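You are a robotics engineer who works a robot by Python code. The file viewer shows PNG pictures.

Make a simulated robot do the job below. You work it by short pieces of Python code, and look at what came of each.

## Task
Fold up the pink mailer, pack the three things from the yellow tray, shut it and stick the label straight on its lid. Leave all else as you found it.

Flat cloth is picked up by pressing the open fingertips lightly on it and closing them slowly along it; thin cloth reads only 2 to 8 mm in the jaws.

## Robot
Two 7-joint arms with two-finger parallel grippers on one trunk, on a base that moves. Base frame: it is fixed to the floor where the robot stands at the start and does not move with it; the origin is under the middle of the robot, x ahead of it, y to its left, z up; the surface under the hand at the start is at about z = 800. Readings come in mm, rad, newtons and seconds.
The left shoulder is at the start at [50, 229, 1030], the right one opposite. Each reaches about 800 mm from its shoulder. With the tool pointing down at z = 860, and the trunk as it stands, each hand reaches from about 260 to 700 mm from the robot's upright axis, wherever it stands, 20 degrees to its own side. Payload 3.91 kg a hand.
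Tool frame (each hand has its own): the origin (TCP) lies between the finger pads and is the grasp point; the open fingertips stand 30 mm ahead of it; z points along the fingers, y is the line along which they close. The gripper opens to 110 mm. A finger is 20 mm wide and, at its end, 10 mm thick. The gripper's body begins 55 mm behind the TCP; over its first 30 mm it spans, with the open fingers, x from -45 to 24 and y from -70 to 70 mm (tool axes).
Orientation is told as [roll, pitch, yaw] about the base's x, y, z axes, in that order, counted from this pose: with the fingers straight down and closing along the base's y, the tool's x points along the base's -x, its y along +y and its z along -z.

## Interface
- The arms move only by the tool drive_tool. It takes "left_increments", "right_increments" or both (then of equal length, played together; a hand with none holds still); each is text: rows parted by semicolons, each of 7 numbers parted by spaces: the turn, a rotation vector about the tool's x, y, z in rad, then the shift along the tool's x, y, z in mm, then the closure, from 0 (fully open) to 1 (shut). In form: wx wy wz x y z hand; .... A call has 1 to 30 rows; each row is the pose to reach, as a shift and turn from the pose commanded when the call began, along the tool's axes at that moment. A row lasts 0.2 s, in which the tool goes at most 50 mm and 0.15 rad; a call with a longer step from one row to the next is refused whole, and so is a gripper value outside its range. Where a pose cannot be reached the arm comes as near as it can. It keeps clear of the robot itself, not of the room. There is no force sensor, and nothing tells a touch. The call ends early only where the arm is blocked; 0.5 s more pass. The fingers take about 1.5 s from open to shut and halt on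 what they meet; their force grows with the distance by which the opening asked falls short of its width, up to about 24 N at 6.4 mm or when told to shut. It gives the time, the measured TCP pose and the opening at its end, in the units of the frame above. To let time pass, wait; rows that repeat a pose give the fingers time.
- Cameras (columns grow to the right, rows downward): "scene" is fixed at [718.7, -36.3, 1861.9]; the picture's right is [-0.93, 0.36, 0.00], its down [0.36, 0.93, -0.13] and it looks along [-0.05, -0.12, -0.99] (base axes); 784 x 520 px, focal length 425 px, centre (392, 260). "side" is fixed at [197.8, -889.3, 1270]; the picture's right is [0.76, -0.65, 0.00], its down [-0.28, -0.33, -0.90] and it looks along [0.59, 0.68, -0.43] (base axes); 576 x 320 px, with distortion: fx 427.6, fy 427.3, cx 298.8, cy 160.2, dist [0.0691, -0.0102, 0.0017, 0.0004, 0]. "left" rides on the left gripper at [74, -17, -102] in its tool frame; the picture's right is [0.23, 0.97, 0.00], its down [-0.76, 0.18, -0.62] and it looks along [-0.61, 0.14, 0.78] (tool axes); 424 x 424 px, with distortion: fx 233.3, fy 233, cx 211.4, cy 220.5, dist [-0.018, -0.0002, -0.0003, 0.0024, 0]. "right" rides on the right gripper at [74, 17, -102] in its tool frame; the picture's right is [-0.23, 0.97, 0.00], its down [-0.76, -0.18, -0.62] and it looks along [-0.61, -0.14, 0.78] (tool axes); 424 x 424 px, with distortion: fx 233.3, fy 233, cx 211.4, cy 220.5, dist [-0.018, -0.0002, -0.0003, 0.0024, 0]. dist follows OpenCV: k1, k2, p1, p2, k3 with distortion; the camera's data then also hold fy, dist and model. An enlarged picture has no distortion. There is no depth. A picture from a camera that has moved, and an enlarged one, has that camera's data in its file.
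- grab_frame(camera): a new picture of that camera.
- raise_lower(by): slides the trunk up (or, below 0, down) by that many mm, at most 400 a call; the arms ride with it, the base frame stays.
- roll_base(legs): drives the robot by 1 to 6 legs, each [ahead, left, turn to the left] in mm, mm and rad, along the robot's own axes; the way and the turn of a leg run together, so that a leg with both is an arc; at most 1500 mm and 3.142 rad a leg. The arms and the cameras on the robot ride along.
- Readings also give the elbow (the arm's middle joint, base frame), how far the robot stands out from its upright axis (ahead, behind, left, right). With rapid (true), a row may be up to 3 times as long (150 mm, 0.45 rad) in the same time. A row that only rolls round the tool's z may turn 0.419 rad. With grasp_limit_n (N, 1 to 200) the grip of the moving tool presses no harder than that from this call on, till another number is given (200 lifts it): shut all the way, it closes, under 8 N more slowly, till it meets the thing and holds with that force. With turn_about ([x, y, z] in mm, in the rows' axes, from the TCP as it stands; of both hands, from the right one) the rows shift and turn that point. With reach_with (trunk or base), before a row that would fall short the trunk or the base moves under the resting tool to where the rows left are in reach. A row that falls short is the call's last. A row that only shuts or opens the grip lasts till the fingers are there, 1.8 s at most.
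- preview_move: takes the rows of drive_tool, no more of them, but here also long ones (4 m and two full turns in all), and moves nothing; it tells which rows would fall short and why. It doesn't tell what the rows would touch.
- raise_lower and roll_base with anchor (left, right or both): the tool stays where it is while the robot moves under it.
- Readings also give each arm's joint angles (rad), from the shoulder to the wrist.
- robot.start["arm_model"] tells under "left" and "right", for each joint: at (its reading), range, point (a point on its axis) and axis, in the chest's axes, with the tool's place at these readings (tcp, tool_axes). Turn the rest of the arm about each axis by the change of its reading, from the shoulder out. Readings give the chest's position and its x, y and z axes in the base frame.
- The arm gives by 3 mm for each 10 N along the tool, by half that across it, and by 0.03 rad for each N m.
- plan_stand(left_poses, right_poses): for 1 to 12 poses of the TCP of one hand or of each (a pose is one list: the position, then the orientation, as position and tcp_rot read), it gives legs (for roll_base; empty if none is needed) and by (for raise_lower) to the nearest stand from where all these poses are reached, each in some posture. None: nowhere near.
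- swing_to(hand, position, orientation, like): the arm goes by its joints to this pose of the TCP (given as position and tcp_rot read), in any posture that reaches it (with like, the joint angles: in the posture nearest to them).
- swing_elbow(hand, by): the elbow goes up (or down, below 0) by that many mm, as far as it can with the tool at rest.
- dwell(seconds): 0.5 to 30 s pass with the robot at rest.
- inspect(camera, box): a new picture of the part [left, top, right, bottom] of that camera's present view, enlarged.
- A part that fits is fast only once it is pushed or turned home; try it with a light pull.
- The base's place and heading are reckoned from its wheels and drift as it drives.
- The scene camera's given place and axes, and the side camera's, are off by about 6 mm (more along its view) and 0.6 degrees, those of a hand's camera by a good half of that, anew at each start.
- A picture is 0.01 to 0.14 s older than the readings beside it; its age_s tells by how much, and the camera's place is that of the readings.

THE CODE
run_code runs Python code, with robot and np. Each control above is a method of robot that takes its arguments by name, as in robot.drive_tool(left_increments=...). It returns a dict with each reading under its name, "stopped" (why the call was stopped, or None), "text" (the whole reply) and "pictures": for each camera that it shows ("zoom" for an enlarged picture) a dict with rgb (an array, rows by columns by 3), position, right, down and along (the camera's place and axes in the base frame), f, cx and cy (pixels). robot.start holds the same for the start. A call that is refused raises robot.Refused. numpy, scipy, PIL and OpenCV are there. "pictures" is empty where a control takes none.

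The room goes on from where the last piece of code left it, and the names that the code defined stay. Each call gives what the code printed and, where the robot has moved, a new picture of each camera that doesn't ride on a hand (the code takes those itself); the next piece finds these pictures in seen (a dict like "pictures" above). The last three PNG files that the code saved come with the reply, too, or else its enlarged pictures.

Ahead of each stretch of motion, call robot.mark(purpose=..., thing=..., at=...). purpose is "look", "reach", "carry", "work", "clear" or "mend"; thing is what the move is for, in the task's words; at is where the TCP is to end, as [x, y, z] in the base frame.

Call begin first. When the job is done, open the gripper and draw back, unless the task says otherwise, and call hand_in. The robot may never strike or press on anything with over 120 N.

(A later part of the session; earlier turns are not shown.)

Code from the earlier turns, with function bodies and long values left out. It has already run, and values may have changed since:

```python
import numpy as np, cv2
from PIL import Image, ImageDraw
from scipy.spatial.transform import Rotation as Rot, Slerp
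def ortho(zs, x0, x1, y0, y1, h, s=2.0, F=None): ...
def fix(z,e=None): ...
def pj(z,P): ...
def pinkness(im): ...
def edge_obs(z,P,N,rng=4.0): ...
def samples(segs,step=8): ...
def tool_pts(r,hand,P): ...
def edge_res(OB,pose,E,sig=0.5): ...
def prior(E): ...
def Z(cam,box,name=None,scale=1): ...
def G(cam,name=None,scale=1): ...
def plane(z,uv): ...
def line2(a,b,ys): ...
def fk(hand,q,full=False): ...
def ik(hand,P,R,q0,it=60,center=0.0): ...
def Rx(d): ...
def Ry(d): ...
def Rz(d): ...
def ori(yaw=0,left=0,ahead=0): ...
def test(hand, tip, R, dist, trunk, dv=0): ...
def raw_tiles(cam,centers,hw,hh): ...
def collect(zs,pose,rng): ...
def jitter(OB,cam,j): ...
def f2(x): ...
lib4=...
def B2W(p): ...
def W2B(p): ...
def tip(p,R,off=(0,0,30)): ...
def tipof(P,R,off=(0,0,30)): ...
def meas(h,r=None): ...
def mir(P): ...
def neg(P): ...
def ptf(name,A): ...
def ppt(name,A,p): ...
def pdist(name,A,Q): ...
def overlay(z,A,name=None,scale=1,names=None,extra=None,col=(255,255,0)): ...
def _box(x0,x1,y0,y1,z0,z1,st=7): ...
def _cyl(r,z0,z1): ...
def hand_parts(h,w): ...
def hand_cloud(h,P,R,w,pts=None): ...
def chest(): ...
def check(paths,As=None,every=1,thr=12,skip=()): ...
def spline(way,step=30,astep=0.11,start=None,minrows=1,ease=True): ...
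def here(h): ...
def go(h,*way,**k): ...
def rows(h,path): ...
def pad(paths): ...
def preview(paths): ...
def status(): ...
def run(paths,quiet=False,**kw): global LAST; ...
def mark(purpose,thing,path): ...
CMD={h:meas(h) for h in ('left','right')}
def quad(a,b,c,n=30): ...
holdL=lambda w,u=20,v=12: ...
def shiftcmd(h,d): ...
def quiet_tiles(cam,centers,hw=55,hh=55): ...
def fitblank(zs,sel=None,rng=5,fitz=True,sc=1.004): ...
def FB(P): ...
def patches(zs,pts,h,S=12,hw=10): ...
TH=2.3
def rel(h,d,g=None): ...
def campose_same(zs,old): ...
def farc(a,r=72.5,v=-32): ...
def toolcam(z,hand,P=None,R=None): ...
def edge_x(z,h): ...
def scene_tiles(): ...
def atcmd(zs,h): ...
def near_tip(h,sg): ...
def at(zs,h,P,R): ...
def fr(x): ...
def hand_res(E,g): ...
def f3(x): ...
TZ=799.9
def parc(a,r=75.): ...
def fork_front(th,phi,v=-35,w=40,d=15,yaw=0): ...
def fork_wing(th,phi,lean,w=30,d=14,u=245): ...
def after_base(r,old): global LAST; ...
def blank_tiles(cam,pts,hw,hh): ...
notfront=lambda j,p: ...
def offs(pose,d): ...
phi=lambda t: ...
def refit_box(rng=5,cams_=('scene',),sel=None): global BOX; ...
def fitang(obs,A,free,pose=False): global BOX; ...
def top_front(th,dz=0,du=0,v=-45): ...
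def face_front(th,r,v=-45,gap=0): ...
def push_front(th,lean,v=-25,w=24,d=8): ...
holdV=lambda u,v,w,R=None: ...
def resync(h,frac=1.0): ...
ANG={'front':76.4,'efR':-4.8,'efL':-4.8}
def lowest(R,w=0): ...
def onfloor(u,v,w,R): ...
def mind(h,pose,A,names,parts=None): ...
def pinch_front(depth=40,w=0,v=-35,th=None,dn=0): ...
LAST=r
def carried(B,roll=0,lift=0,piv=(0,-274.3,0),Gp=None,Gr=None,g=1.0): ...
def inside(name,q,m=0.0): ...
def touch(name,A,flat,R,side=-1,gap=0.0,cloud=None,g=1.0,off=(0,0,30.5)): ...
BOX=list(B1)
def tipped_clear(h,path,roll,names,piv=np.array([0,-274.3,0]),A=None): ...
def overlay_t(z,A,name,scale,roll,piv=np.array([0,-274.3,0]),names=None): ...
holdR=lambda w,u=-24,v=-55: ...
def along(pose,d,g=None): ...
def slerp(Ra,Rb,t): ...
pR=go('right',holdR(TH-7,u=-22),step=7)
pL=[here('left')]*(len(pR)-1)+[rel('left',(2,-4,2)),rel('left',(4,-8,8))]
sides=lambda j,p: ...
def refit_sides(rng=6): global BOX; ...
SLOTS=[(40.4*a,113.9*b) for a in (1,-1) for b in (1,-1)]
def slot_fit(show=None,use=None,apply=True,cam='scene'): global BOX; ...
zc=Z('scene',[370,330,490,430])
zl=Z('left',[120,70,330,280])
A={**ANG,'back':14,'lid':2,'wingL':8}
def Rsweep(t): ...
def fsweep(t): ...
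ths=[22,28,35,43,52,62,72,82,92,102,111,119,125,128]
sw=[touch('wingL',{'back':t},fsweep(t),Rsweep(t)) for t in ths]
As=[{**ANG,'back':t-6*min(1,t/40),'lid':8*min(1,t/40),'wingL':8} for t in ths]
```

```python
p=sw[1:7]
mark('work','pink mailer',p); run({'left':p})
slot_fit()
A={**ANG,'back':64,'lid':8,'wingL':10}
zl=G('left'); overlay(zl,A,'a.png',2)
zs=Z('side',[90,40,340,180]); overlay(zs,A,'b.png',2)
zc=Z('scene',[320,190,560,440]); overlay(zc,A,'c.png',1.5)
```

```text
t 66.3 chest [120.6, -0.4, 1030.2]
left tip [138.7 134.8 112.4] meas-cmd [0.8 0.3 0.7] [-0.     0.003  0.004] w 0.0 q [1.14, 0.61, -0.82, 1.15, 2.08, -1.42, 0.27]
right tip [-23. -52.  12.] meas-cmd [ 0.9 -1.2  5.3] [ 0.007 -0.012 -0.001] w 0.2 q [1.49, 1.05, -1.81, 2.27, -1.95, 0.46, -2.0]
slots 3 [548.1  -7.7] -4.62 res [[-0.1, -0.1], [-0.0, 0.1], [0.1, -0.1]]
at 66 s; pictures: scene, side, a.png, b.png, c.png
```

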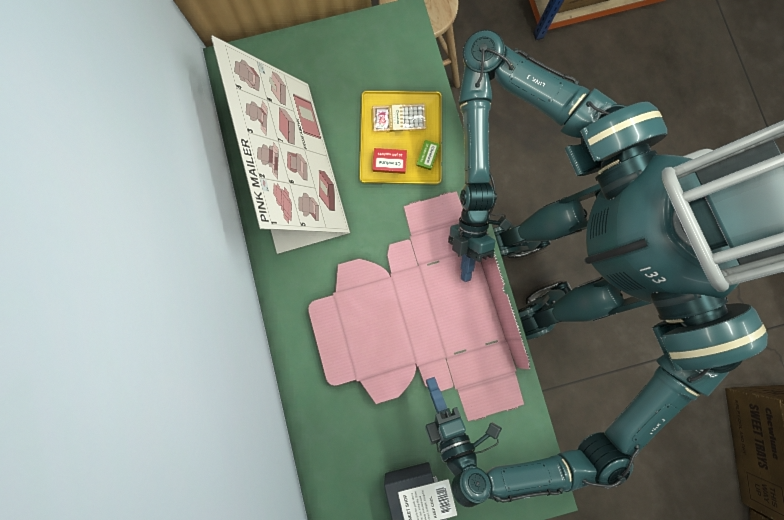

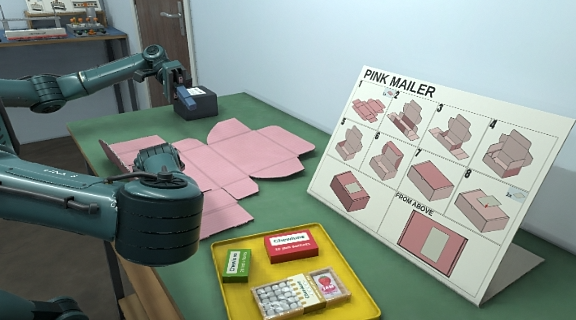

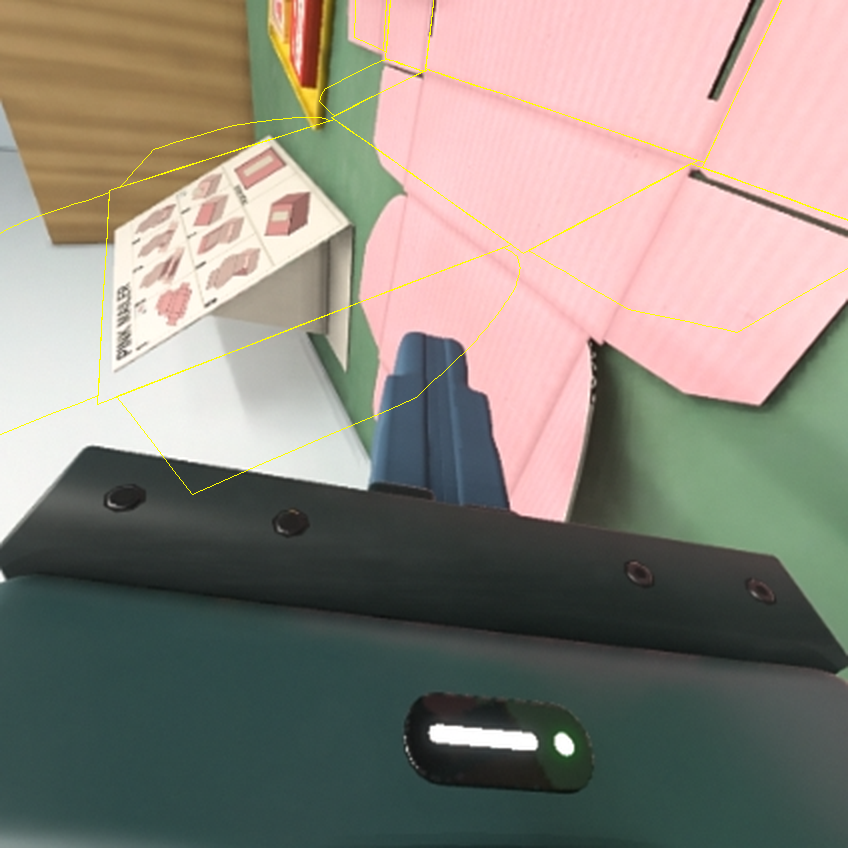

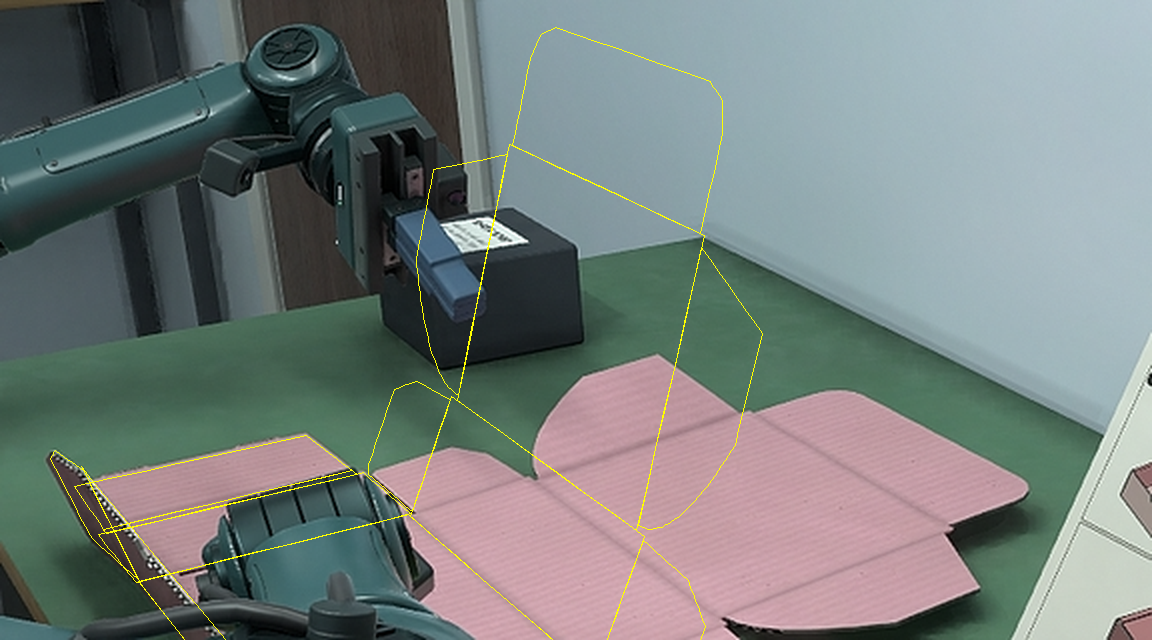

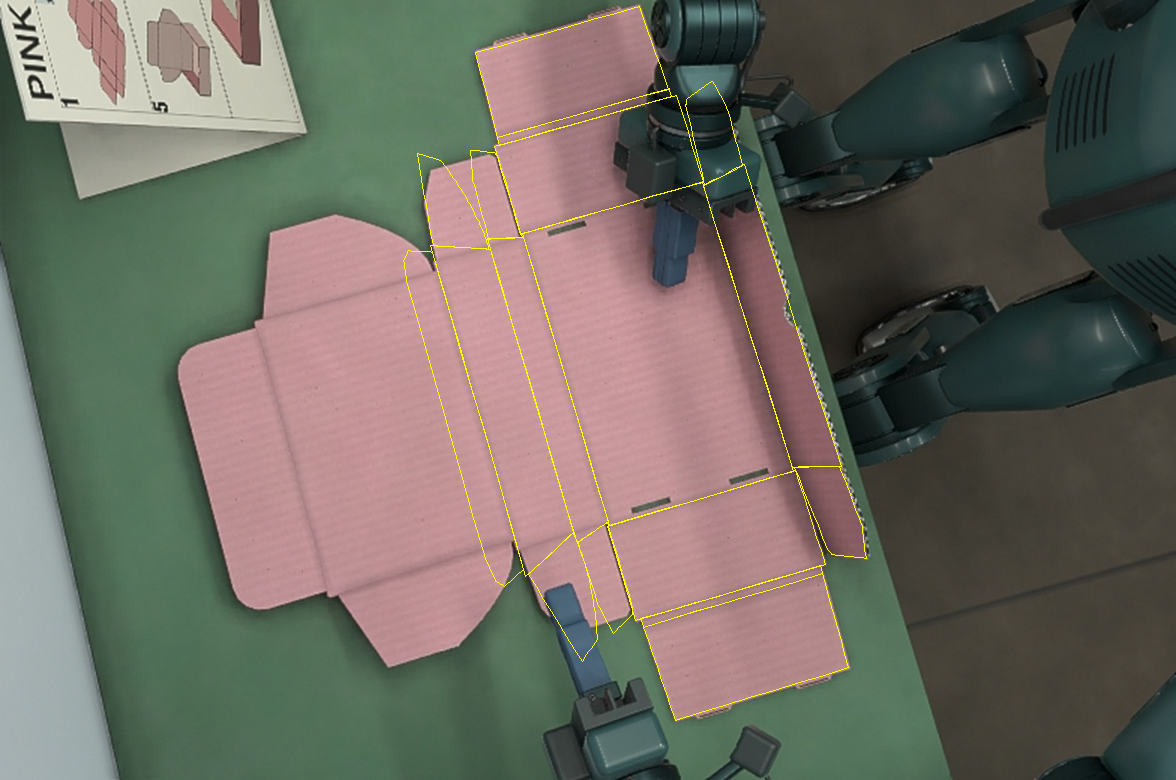

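```python
ANG=fitang([(zs,(657/2,355/2),'wingL',(269.3,174.3)),(zs,(583/2,377/2),'wingL',(216,174.3)),(zs,(751/2,411/2),'lid',(299,108.8)),(zs,(950/2,527/2),'lid',(299,-108.8)),(zs,(979/2,591/2),'wingR',(269.3,-174.3)),(zs,(529/2,477/2),'back',(150.6,117)),(zs,(52/2,452/2),'efL',(-132.5,188.8)),
 (zc,(389/1.5,666/1.5),'wingL',(269.3,174.3)),(zc,(271/1.5,233/1.5),'wingR',(269.3,-174.3)),(zl,(762/2,405/2),'ebL',(132.5,188.8))],{**ANG,'back':4,'wingL':18},['back','lid','wingL','front'])
print(ppt('wingL',ANG,[(216,174.3),(200,165),(269,174),(200,108.8)]).round(1))
overlay(zs,ANG,'b.png',2)
```

```text
{'back': np.float64(5.9), 'lid': np.float64(-2.2), 'wingL': np.float64(26.9), 'front': np.float64(78.6)}  res px [-0.1 -0.1 -0.6 -0.2 -1.6  0.4 -0.2  1.  -0.8 -0.9 -0.7 -1.   1.1  2.1  0.5  0.4  0.9 -0.   1.8 -1.7]
[[213.5 167.2  42.6]
 [197.9 158.9  37.4]
 [266.4 166.9  45.9]
 [199.5 108.8  12. ]]
at 66 s; pictures: b.png
```

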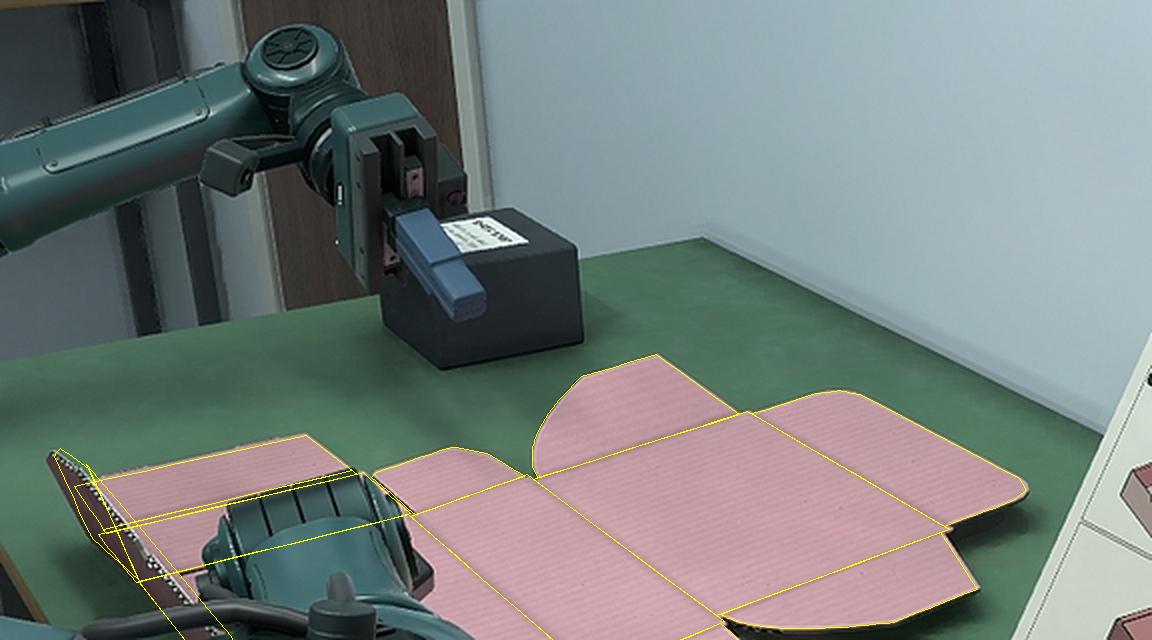

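```python
def pinch(name,A,flat,zdir,ysign,w,back=0,dn=0):
    """fingertips at the flat point, fingers along the flat direction zdir, tool y = ysign * inner normal"""
    Rp,t=ptf(name,A); z=np.array([zdir[0],zdir[1],0.]); z/=np.linalg.norm(z); y=np.array([0,0,float(ysign)]); R=Rp@np.c_[np.cross(y,z),y,z]
    return (*tip(Rp@(np.array([flat[0],flat[1],dn])-back*z)+t,R),1-w/110)
def kap(k): return (-np.sin(np.radians(k)),-np.cos(np.radians(k)))
def wpinch(A,k,w,back=0,dn=0):
    c=np.array([208.,145.]); z=np.array(kap(k)); return pinch('wingL',A,c+z*22,z,-1,w,back,dn)
A0={**ANG,'wingL':31}
pre=go('left',wpinch(A0,-14,26,back=66,dn=12),wpinch(A0,-14,22,back=46),wpinch(A0,-14,14,back=0),step=24,astep=0.12)
check({'left':pre},thr=14,skip=('right',))
tb=[10,17,26,36,47,58,69,80,91,101,110,117,121]
As=[{**ANG,'back':t,'lid':np.interp(t,[6,30],[-2,6]),'wingL':np.interp(t,[10,40,90,120],[31,25,5,-12])} for t in tb]
sw=[wpinch(A,np.interp(A['back'],[30,120],[-14,8]),0.8) for A in As]
check({'left':pre+sw},[ANG]*len(pre)+As,thr=14,skip=('right fing floor','right fing table','left fing wingL')); preview({'left':pre+sw})
print([round(Rot.from_matrix(a[1]@b[1].T).magnitude(),2) for a,b in zip(sw[1:],sw[:-1])])
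```

```text
reach {'left': (np.float64(0.58), 'j6', 0)}
close: {'left fing table': (4.1, 6), 'left fing lid': (13.1, 6), 'left fing wingL': (1.4, 6), 'left body table': (4.1, 6)}
reach {'left': (np.float64(0.41), 'j6', 18)}
close: {'left fing table': (4.1, 6), 'left fing lid': (11.3, 9), 'left body table': (4.1, 6), 'left arm table': (-10.2, 14), 'right body table': (8.9, 0), 'right body front': (7.4, 0), 'right body wingR': (8.9, 19), 'right body efR': (1.7, 19), 'right body outR': (6.6, 0), 'right cam efR': (13.3, 19), 'right wrist wingR': (3.1, 19), 'right arm wingR': (13.1, 19)}
every row is in reach
[0.16, 0.21, 0.19, 0.19, 0.2, 0.2, 0.2, 0.21, 0.2, 0.19, 0.15, 0.08]
at 66 s; pictures: scene, side
```

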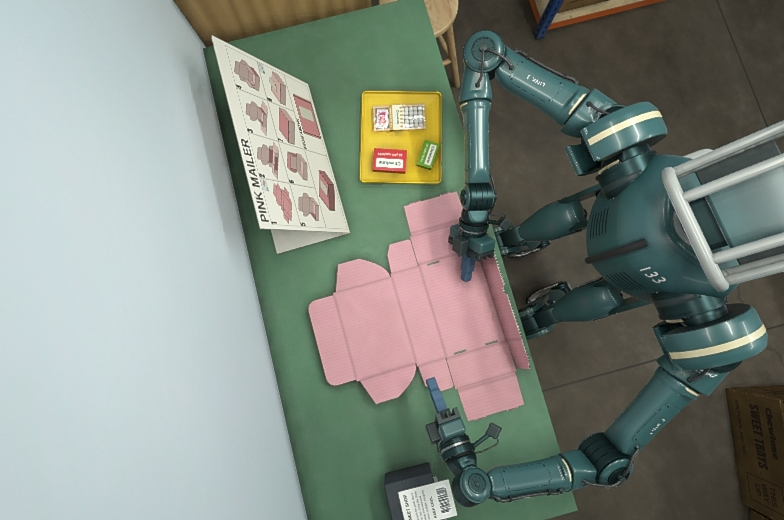

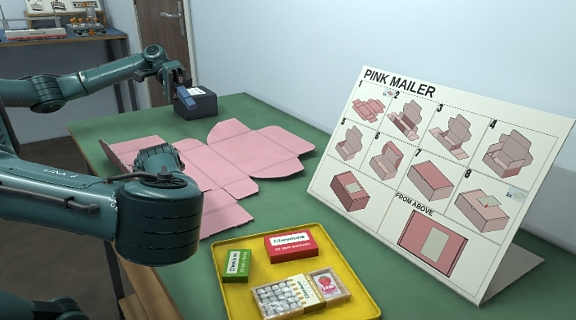

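```python
def elbows(h,path,center):
    c,Rc=chest(); q=np.array(LAST[h+'_joint angles']); out=[]
    for P,R,g in path:
        q,e,a,pts=ik(h,(P-c)@Rc,Rc.T@R,q,14,center); out.append((pts[3]@Rc.T+c).round().astype(int).tolist())
    print(center,out[::2],q.round(2))
print(LAST['left_elbow'])
A0={**ANG,'wingL':34}
pre=go('left',wpinch(A0,-14,26,back=66,dn=10),wpinch(A0,-14,24,back=46,dn=-4),wpinch(A0,-14,14,back=0,dn=-1),step=24,astep=0.12)
elbows('left',pre+sw,0); elbows('left',pre+sw,0.15)
check({'left':pre},thr=14,skip=('right',))
mark('mend','pink mailer',pre); run({'left':pre}); print(LAST['left_elbow'])
overlay(G('left'),ANG,'a.png',2)
```

```text
[415.7, 393.1, 935.3]
0 [[418, 391, 938], [420, 388, 936], [423, 375, 924], [432, 352, 918], [408, 377, 895], [375, 395, 866], [360, 393, 847], [352, 392, 838], [348, 396, 838], [342, 405, 841]] [ 0.65  0.64 -0.35  1.64  2.09 -1.5  -1.73]
0.15 [[419, 389, 934], [420, 383, 928], [423, 367, 912], [431, 342, 905], [406, 360, 876], [374, 368, 841], [361, 357, 821], [355, 351, 812], [351, 361, 815], [345, 382, 824]] [ 0.62  0.57 -0.26  1.64  2.02 -1.58 -1.69]
reach {'left': (np.float64(0.59), 'j6', 0)}
close: {'left fing table': (4.3, 6), 'left fing lid': (12.7, 6), 'left fing wingL': (-0.7, 6), 'left body table': (9.0, 6)}
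t 68.2 chest [121.6, -0.7, 1033.4]
left tip [212.2 122.9  20.5] meas-cmd [-0.2  1.1  0.2] [0.    0.004 0.008] w 14.1 q [1.11, 0.46, -0.89, 0.94, 1.88, -1.16, 0.18]
right tip [-23.1 -52.8  12. ] meas-cmd [ 0.9 -1.2  5.3] [ 0.007 -0.012 -0.001] w 0.2 q [1.48, 1.05, -1.81, 2.27, -1.95, 0.46, -2.0]
[435.2, 352.0, 916.8]
at 68 s; pictures: scene, side, a.png
```

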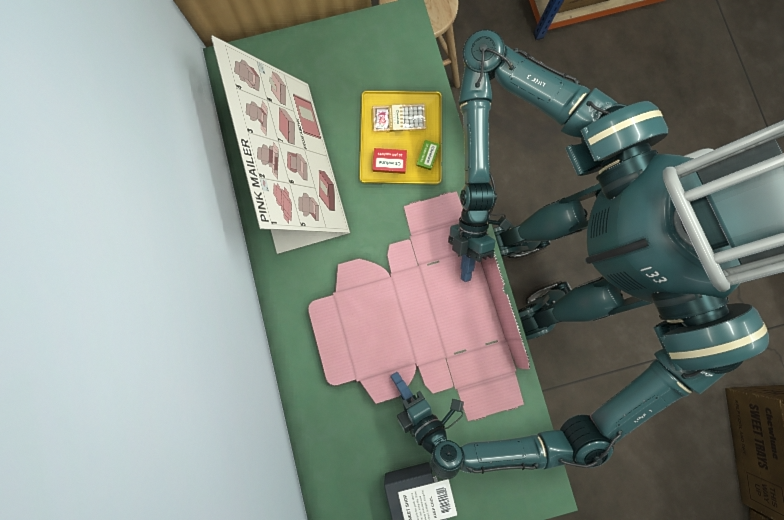

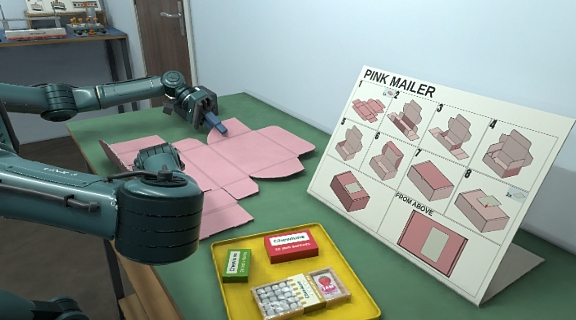

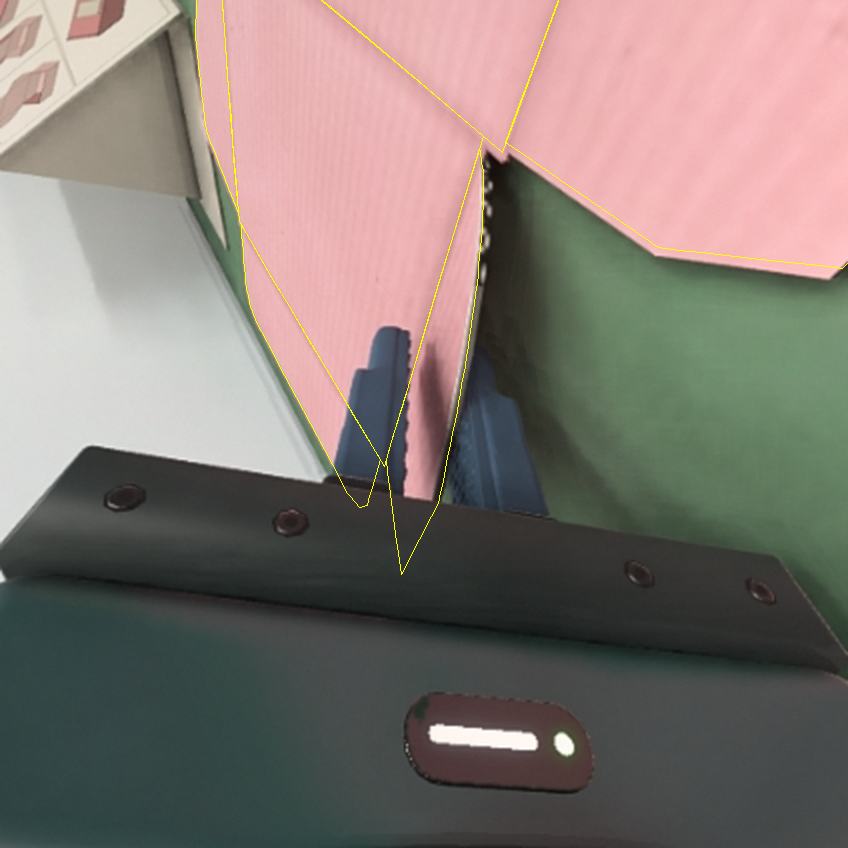

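```python
src=lib4.replace('TH=2.7','TH=2.3').replace("if l.split(':')[0] not in robot.start]","if l.split(':')[0] not in robot.start and 'joints allow' not in l]").replace("q[h],14,0.15)","q[h],14,0.0)")
exec(src)
def Asw(t): return {**ANG,'back':t,'lid':np.interp(t,[6,30],[-2,6]),'wingL':np.interp(t,[6,35,85,120],[34,26,5,-12])}
def swp(t,w=0.6): return wpinch(Asw(t),np.interp(t,[25,120],[-14,12]),w)
tb=np.arange(9,62,6.5); p=[wpinch(A0,-14,5),wpinch(A0,-14,0.6),wpinch(A0,-14,0.6)]+[swp(t) for t in tb]
mark('work','pink mailer',p); run({'left':p}); print(LAST['left_elbow'],tb[-1])
slot_fit()
A=Asw(tb[-1])
zs=Z('side',[90,40,340,180]); overlay(zs,A,'b.png',2)
zc=Z('scene',[320,190,560,440]); overlay(zc,A,'c.png',1.5)
overlay(G('left'),A,'a.png',2)
```

```text
Traceback (most recent call last):
  File "code74", line 7, in <module>
    mark('work','pink mailer',p); run({'left':p}); print(LAST['left_elbow'],tb[-1])
                                  ~~~^^^^^^^^^^^^
Refused: row 5 steps farther than a row can; nothing moved
at 68 s; pictures: scene, side
```

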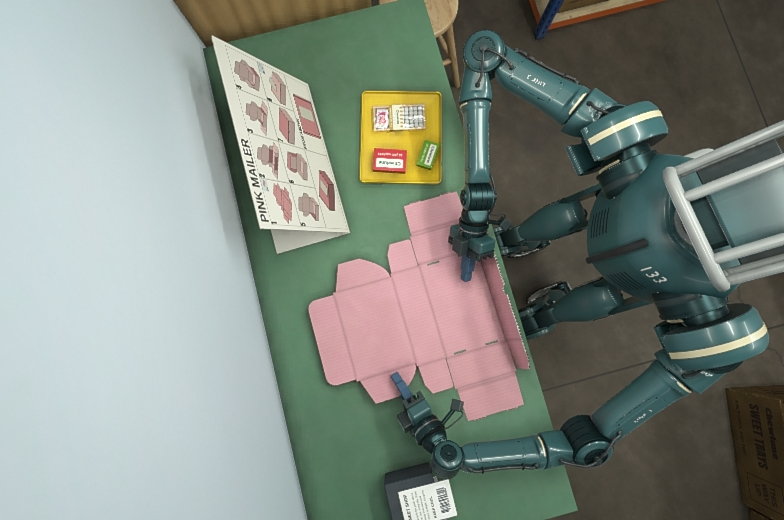

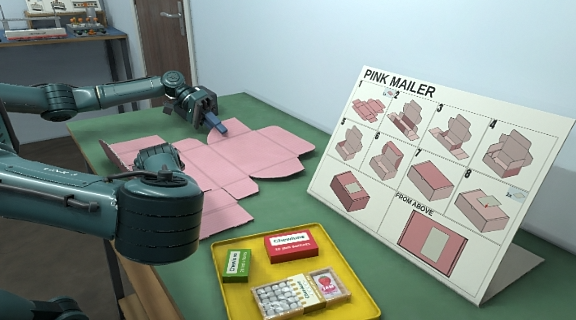

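```python
def sample(fn,t0,t1,step=30,astep=0.135,n=120):
    """rows along the pose function fn, evenly spaced, without the first pose"""
    ts=np.linspace(t0,t1,n); Q=[fn(t) for t in ts]
    d=np.array([max(np.linalg.norm(a[0]-b[0])/step,Rot.from_matrix(a[1]@b[1].T).magnitude()/astep) for a,b in zip(Q[1:],Q[:-1])]); T=np.r_[0,np.cumsum(d+1e-9)]
    m=int(np.ceil(T[-1])); tt=np.interp(np.arange(1,m+1)/m*T[-1],T,ts)
    return [fn(t) for t in tt],tt
sw1,tb=sample(swp,6,60)
p=[wpinch(A0,-14,5),wpinch(A0,-14,0.6),wpinch(A0,-14,0.6)]+sw1
mark('work','pink mailer',p); run({'left':p}); print(LAST['left_elbow'],tb[-1])
slot_fit()
A=Asw(tb[-1])
zs=Z('side',[90,40,340,180]); overlay(zs,A,'b.png',2)
zc=Z('scene',[320,190,560,440]); overlay(zc,A,'c.png',1.5)
overlay(G('left'),A,'a.png',2)
```

```text
t 71.2 chest [121.6, 0.8, 1034.3]
left tip [134.  123.3 123.5] meas-cmd [-0.4  0.7  1.8] [-0.015 -0.004  0.018] w 2.3 q [0.74, 0.57, -0.46, 1.39, 2.14, -1.1, -0.81]
right tip [-23.5 -52.3  12.4] meas-cmd [ 0.6 -0.8  5.6] [ 0.011 -0.01   0.003] w 0.2 q [1.48, 1.05, -1.81, 2.26, -1.96, 0.46, -2.0]
[364.6, 384.2, 848.0] 60.0
slots 3 [547.3  -7. ] -4.26 res [[-0.2, -0.1], [-0.0, 0.4], [0.2, -0.2]]
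at 71 s; pictures: scene, side, b.png, c.png, a.png
```

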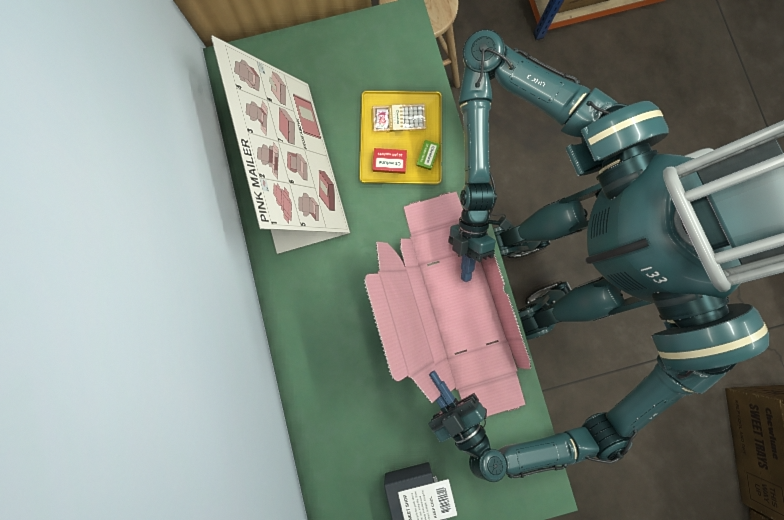

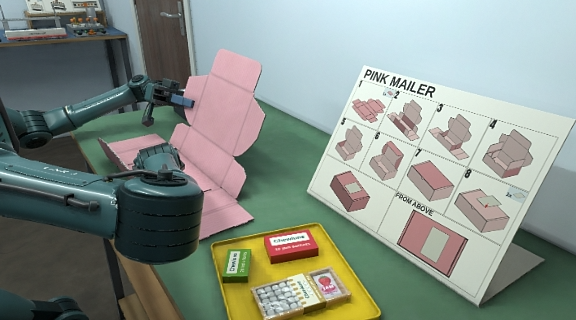

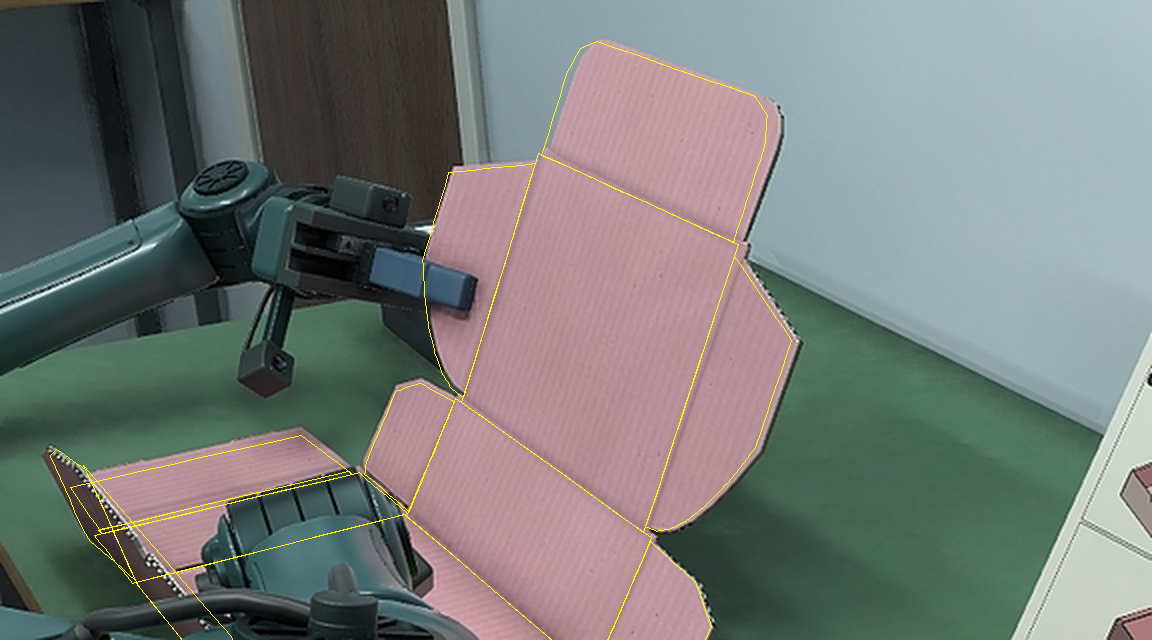

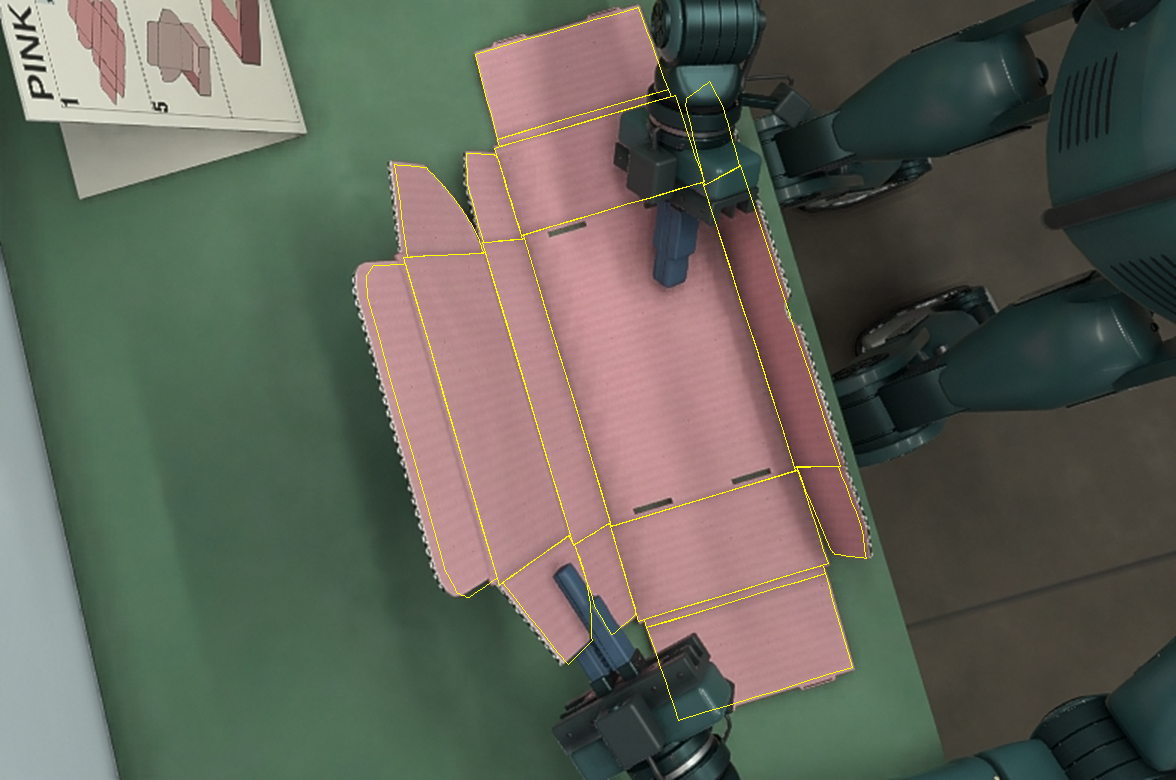

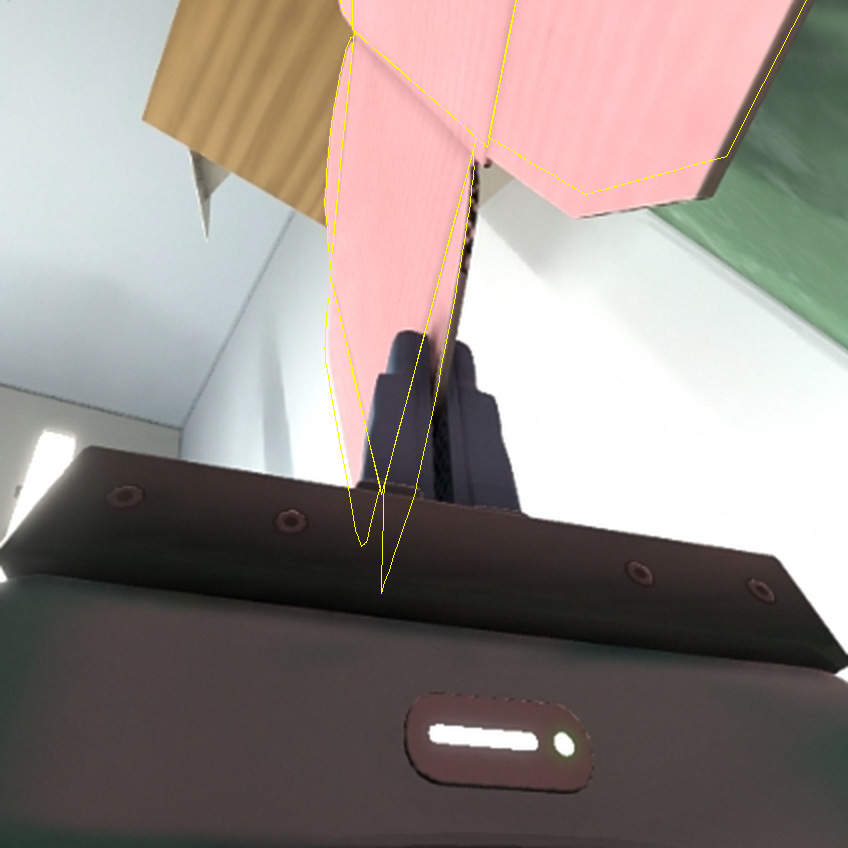

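```python
def Asw(t): return {**ANG,'back':t,'lid':np.interp(t,[6,30,60,110],[-2,6,6,3]),'wingL':np.interp(t,[6,35,85,120],[34,26,5,-14])}
sw2,tb=sample(lambda t:swp(t,np.interp(t,[60,70],[0.6,3.6])),60,124)
check({'left':sw2},[Asw(t) for t in tb],thr=30,skip=('right fing floor','right fing table','left fing wingL')); elbows('left',sw2,0); preview({'left':sw2})
```

```text
reach {'left': (np.float64(0.49), 'j6', 8)}
close: {'left fing lid': (11.6, 9), 'left body wingL': (15.6, 9), 'left arm table': (19.0, 1), 'right fing front': (27.7, 0), 'right fing efR': (29.7, 0), 'right fing outR': (28.9, 0), 'right body table': (8.9, 0), 'right body front': (7.7, 9), 'right body lid': (14.8, 9), 'right body wingR': (5.3, 9), 'right body efR': (1.8, 9), 'right body outR': (6.6, 0), 'right body topR': (28.4, 0), 'right cam efR': (13.4, 9), 'right wrist wingR': (0.7, 9), 'right arm wingR': (10.7, 9)}
0 [[362, 391, 849], [358, 392, 847], [357, 396, 848], [354, 401, 851], [348, 410, 853]] [ 0.64  0.67 -0.36  1.7   2.04 -1.49 -1.69]
every row is in reach
at 71 s; pictures: scene, side
```

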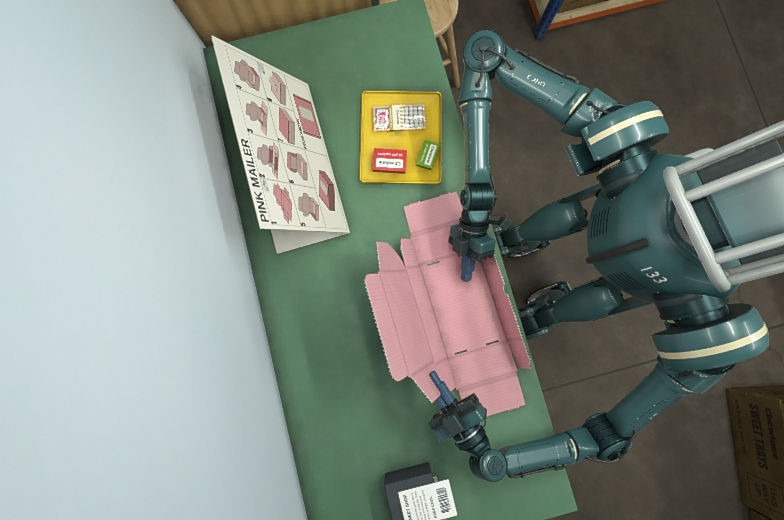

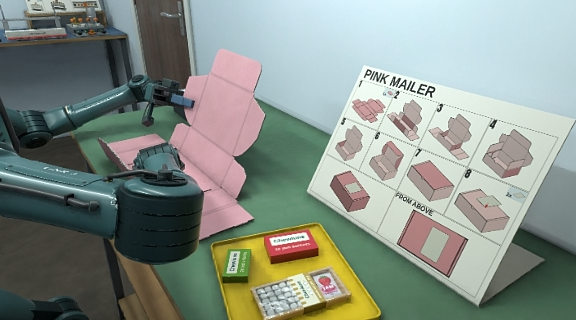

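```python
mark('work','pink mailer',sw2); run({'left':sw2}); print(LAST['left_elbow'])
A=Asw(124)
zs=Z('side',[60,40,310,200]); overlay(zs,A,'b.png',2)
zc=Z('scene',[360,190,600,440]); overlay(zc,A,'c.png',1.5)
overlay(G('left'),A,'a.png',2)
```

```text
t 73.7 chest [121.4, 0.6, 1034.1]
left tip [  6.6 123.1 109. ] meas-cmd [1.  0.1 1.6] [-0.003 -0.005  0.008] w 3.6 q [0.65, 0.67, -0.36, 1.69, 2.03, -1.49, -1.69]
right tip [-22.9 -52.8  12. ] meas-cmd [ 0.5 -0.7  5.2] [ 0.011 -0.01   0.001] w 0.2 q [1.48, 1.05, -1.81, 2.26, -1.96, 0.46, -2.0]
[333.3, 412.2, 845.1]
at 74 s; pictures: scene, side, b.png, c.png, a.png
```

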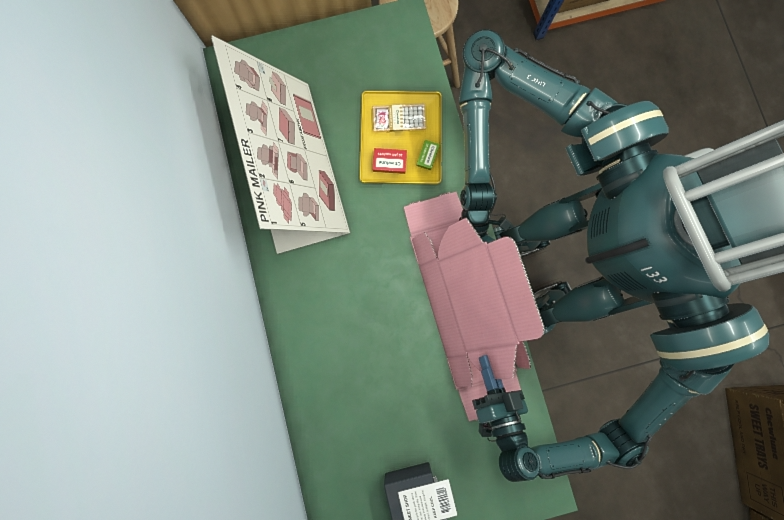

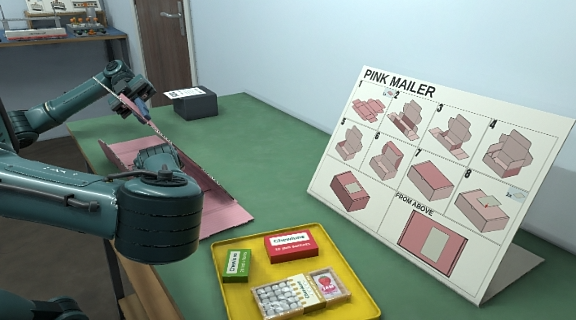

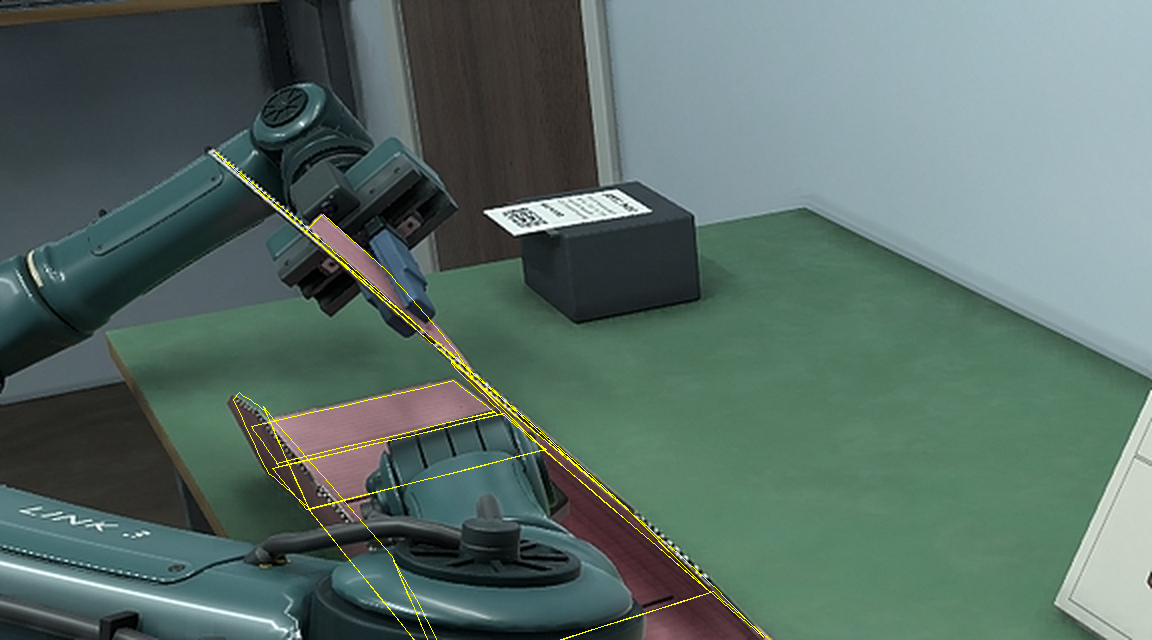

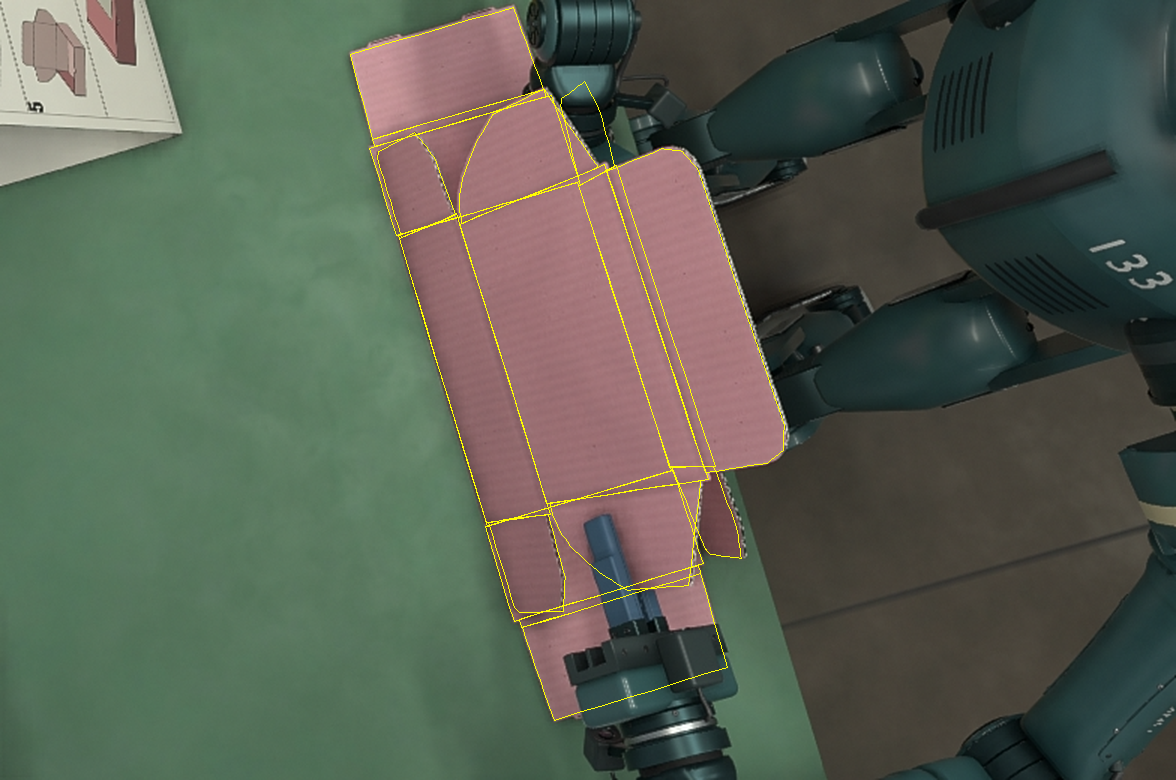

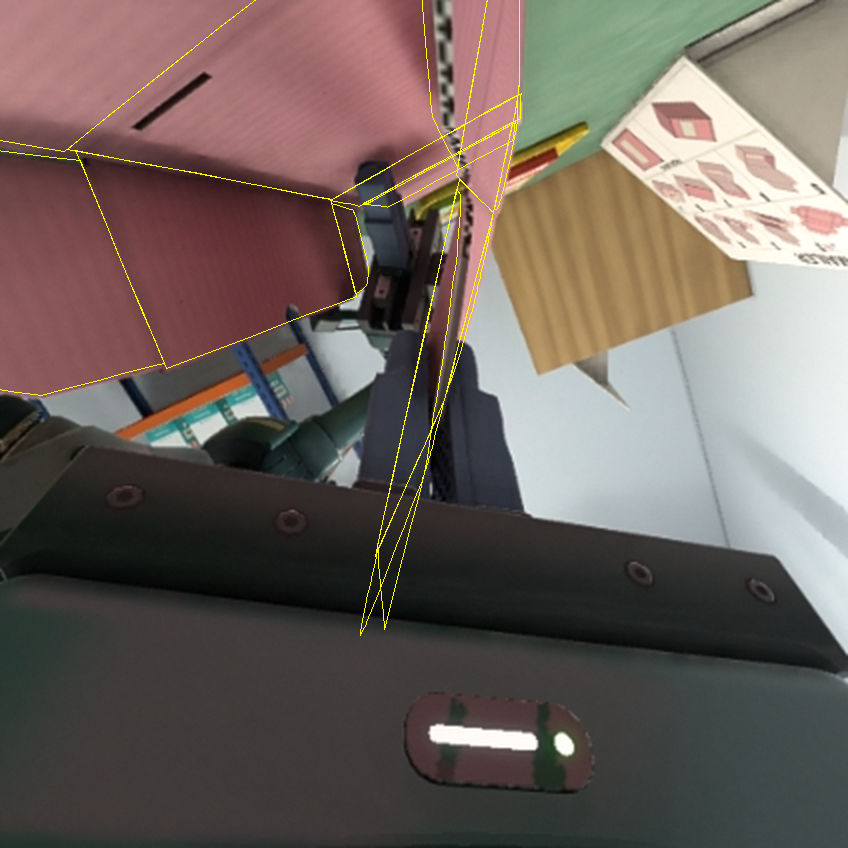

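```python
robot.mark(purpose='work',thing='pink mailer',at=CMD['left'][0].round(1).tolist())
LAST=robot.dwell(seconds=5); status()
def Aret(t): return {**ANG,'back':t,'lid':np.interp(t,[75,124],[0,3]),'wingL':np.interp(t,[68,85,105,124],[2,-8,-20,-14])}
ret,tb=sample(lambda t:wpinch(Aret(t),np.interp(t,[68,124],[8,12]),np.interp(t,[68,80,90],[24,5,3.6])),124,68)
check({'left':ret},[Aret(t) for t in tb],thr=25,skip=('right','left fing wingL')); elbows('left',ret,0)
```

```text
left tip [  6.5 123.2 108.9] meas-cmd [0.9 0.2 1.5] [-0.002 -0.002  0.007] w 3.6 q [0.65, 0.67, -0.36, 1.7, 2.03, -1.49, -1.69]
right tip [-22.8 -52.8  12. ] meas-cmd [ 0.6 -0.7  5.2] [ 0.011 -0.01   0.001] w 0.2 q [1.48, 1.05, -1.81, 2.26, -1.96, 0.46, -2.0]
reach {'left': (np.float64(0.27), 'j6', 2)}
close: {'left fing lid': (11.6, 0), 'left body wingL': (15.8, 0)}
0 [[359, 405, 860], [401, 377, 885], [405, 371, 886], [407, 369, 887], [409, 368, 891]] [ 0.97  0.5  -0.57  1.08  2.17 -1.51 -0.92]
at 79 s; pictures: scene, side
```

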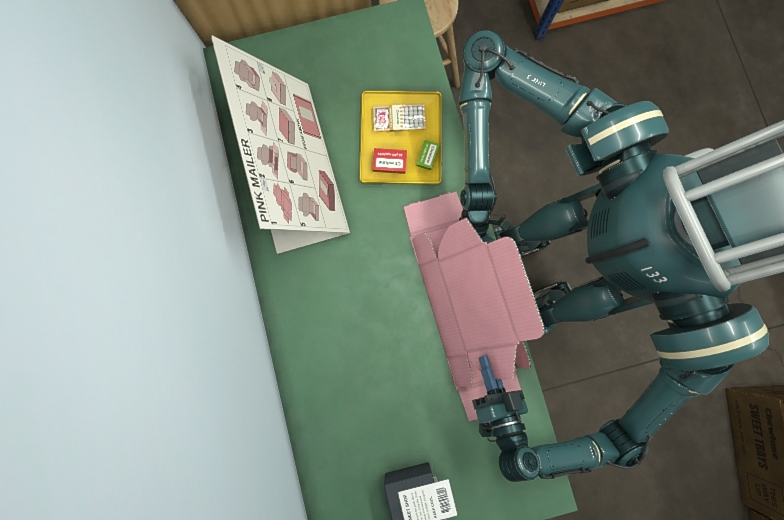

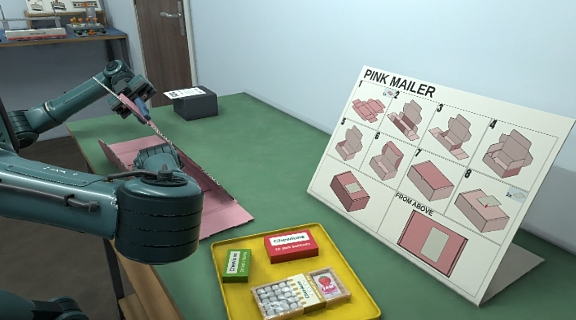

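```python
mark('clear','pink mailer',ret); run({'left':ret})
slot_fit()
A={**ANG,'back':66,'lid':2,'wingL':8}
zs=Z('side',[90,40,340,180]); overlay(zs,A,'b.png',2)
zc=Z('scene',[340,190,580,440]); overlay(zc,A,'c.png',1.5)
zl=G('left'); overlay(zl,A,'a.png',2)
```

```text
t 80.8 chest [121.5, 0.7, 1033.9]
left tip [125.1 125.2 121.8] meas-cmd [0.9 2.  0.9] [-0.001  0.     0.011] w 24.3 q [0.96, 0.49, -0.55, 1.08, 2.16, -1.51, -0.91]
right tip [-23.3 -52.5  10.7] meas-cmd [ 0.2 -0.4  3.9] [ 0.011 -0.01   0.001] w 0.2 q [1.48, 1.05, -1.81, 2.26, -1.96, 0.46, -2.0]
slots 3 [547.5  -7.1] -4.28 res [[-0.0, -0.1], [-0.0, 0.1], [0.0, -0.1]]
at 81 s; pictures: scene, side, b.png, c.png, a.png
```

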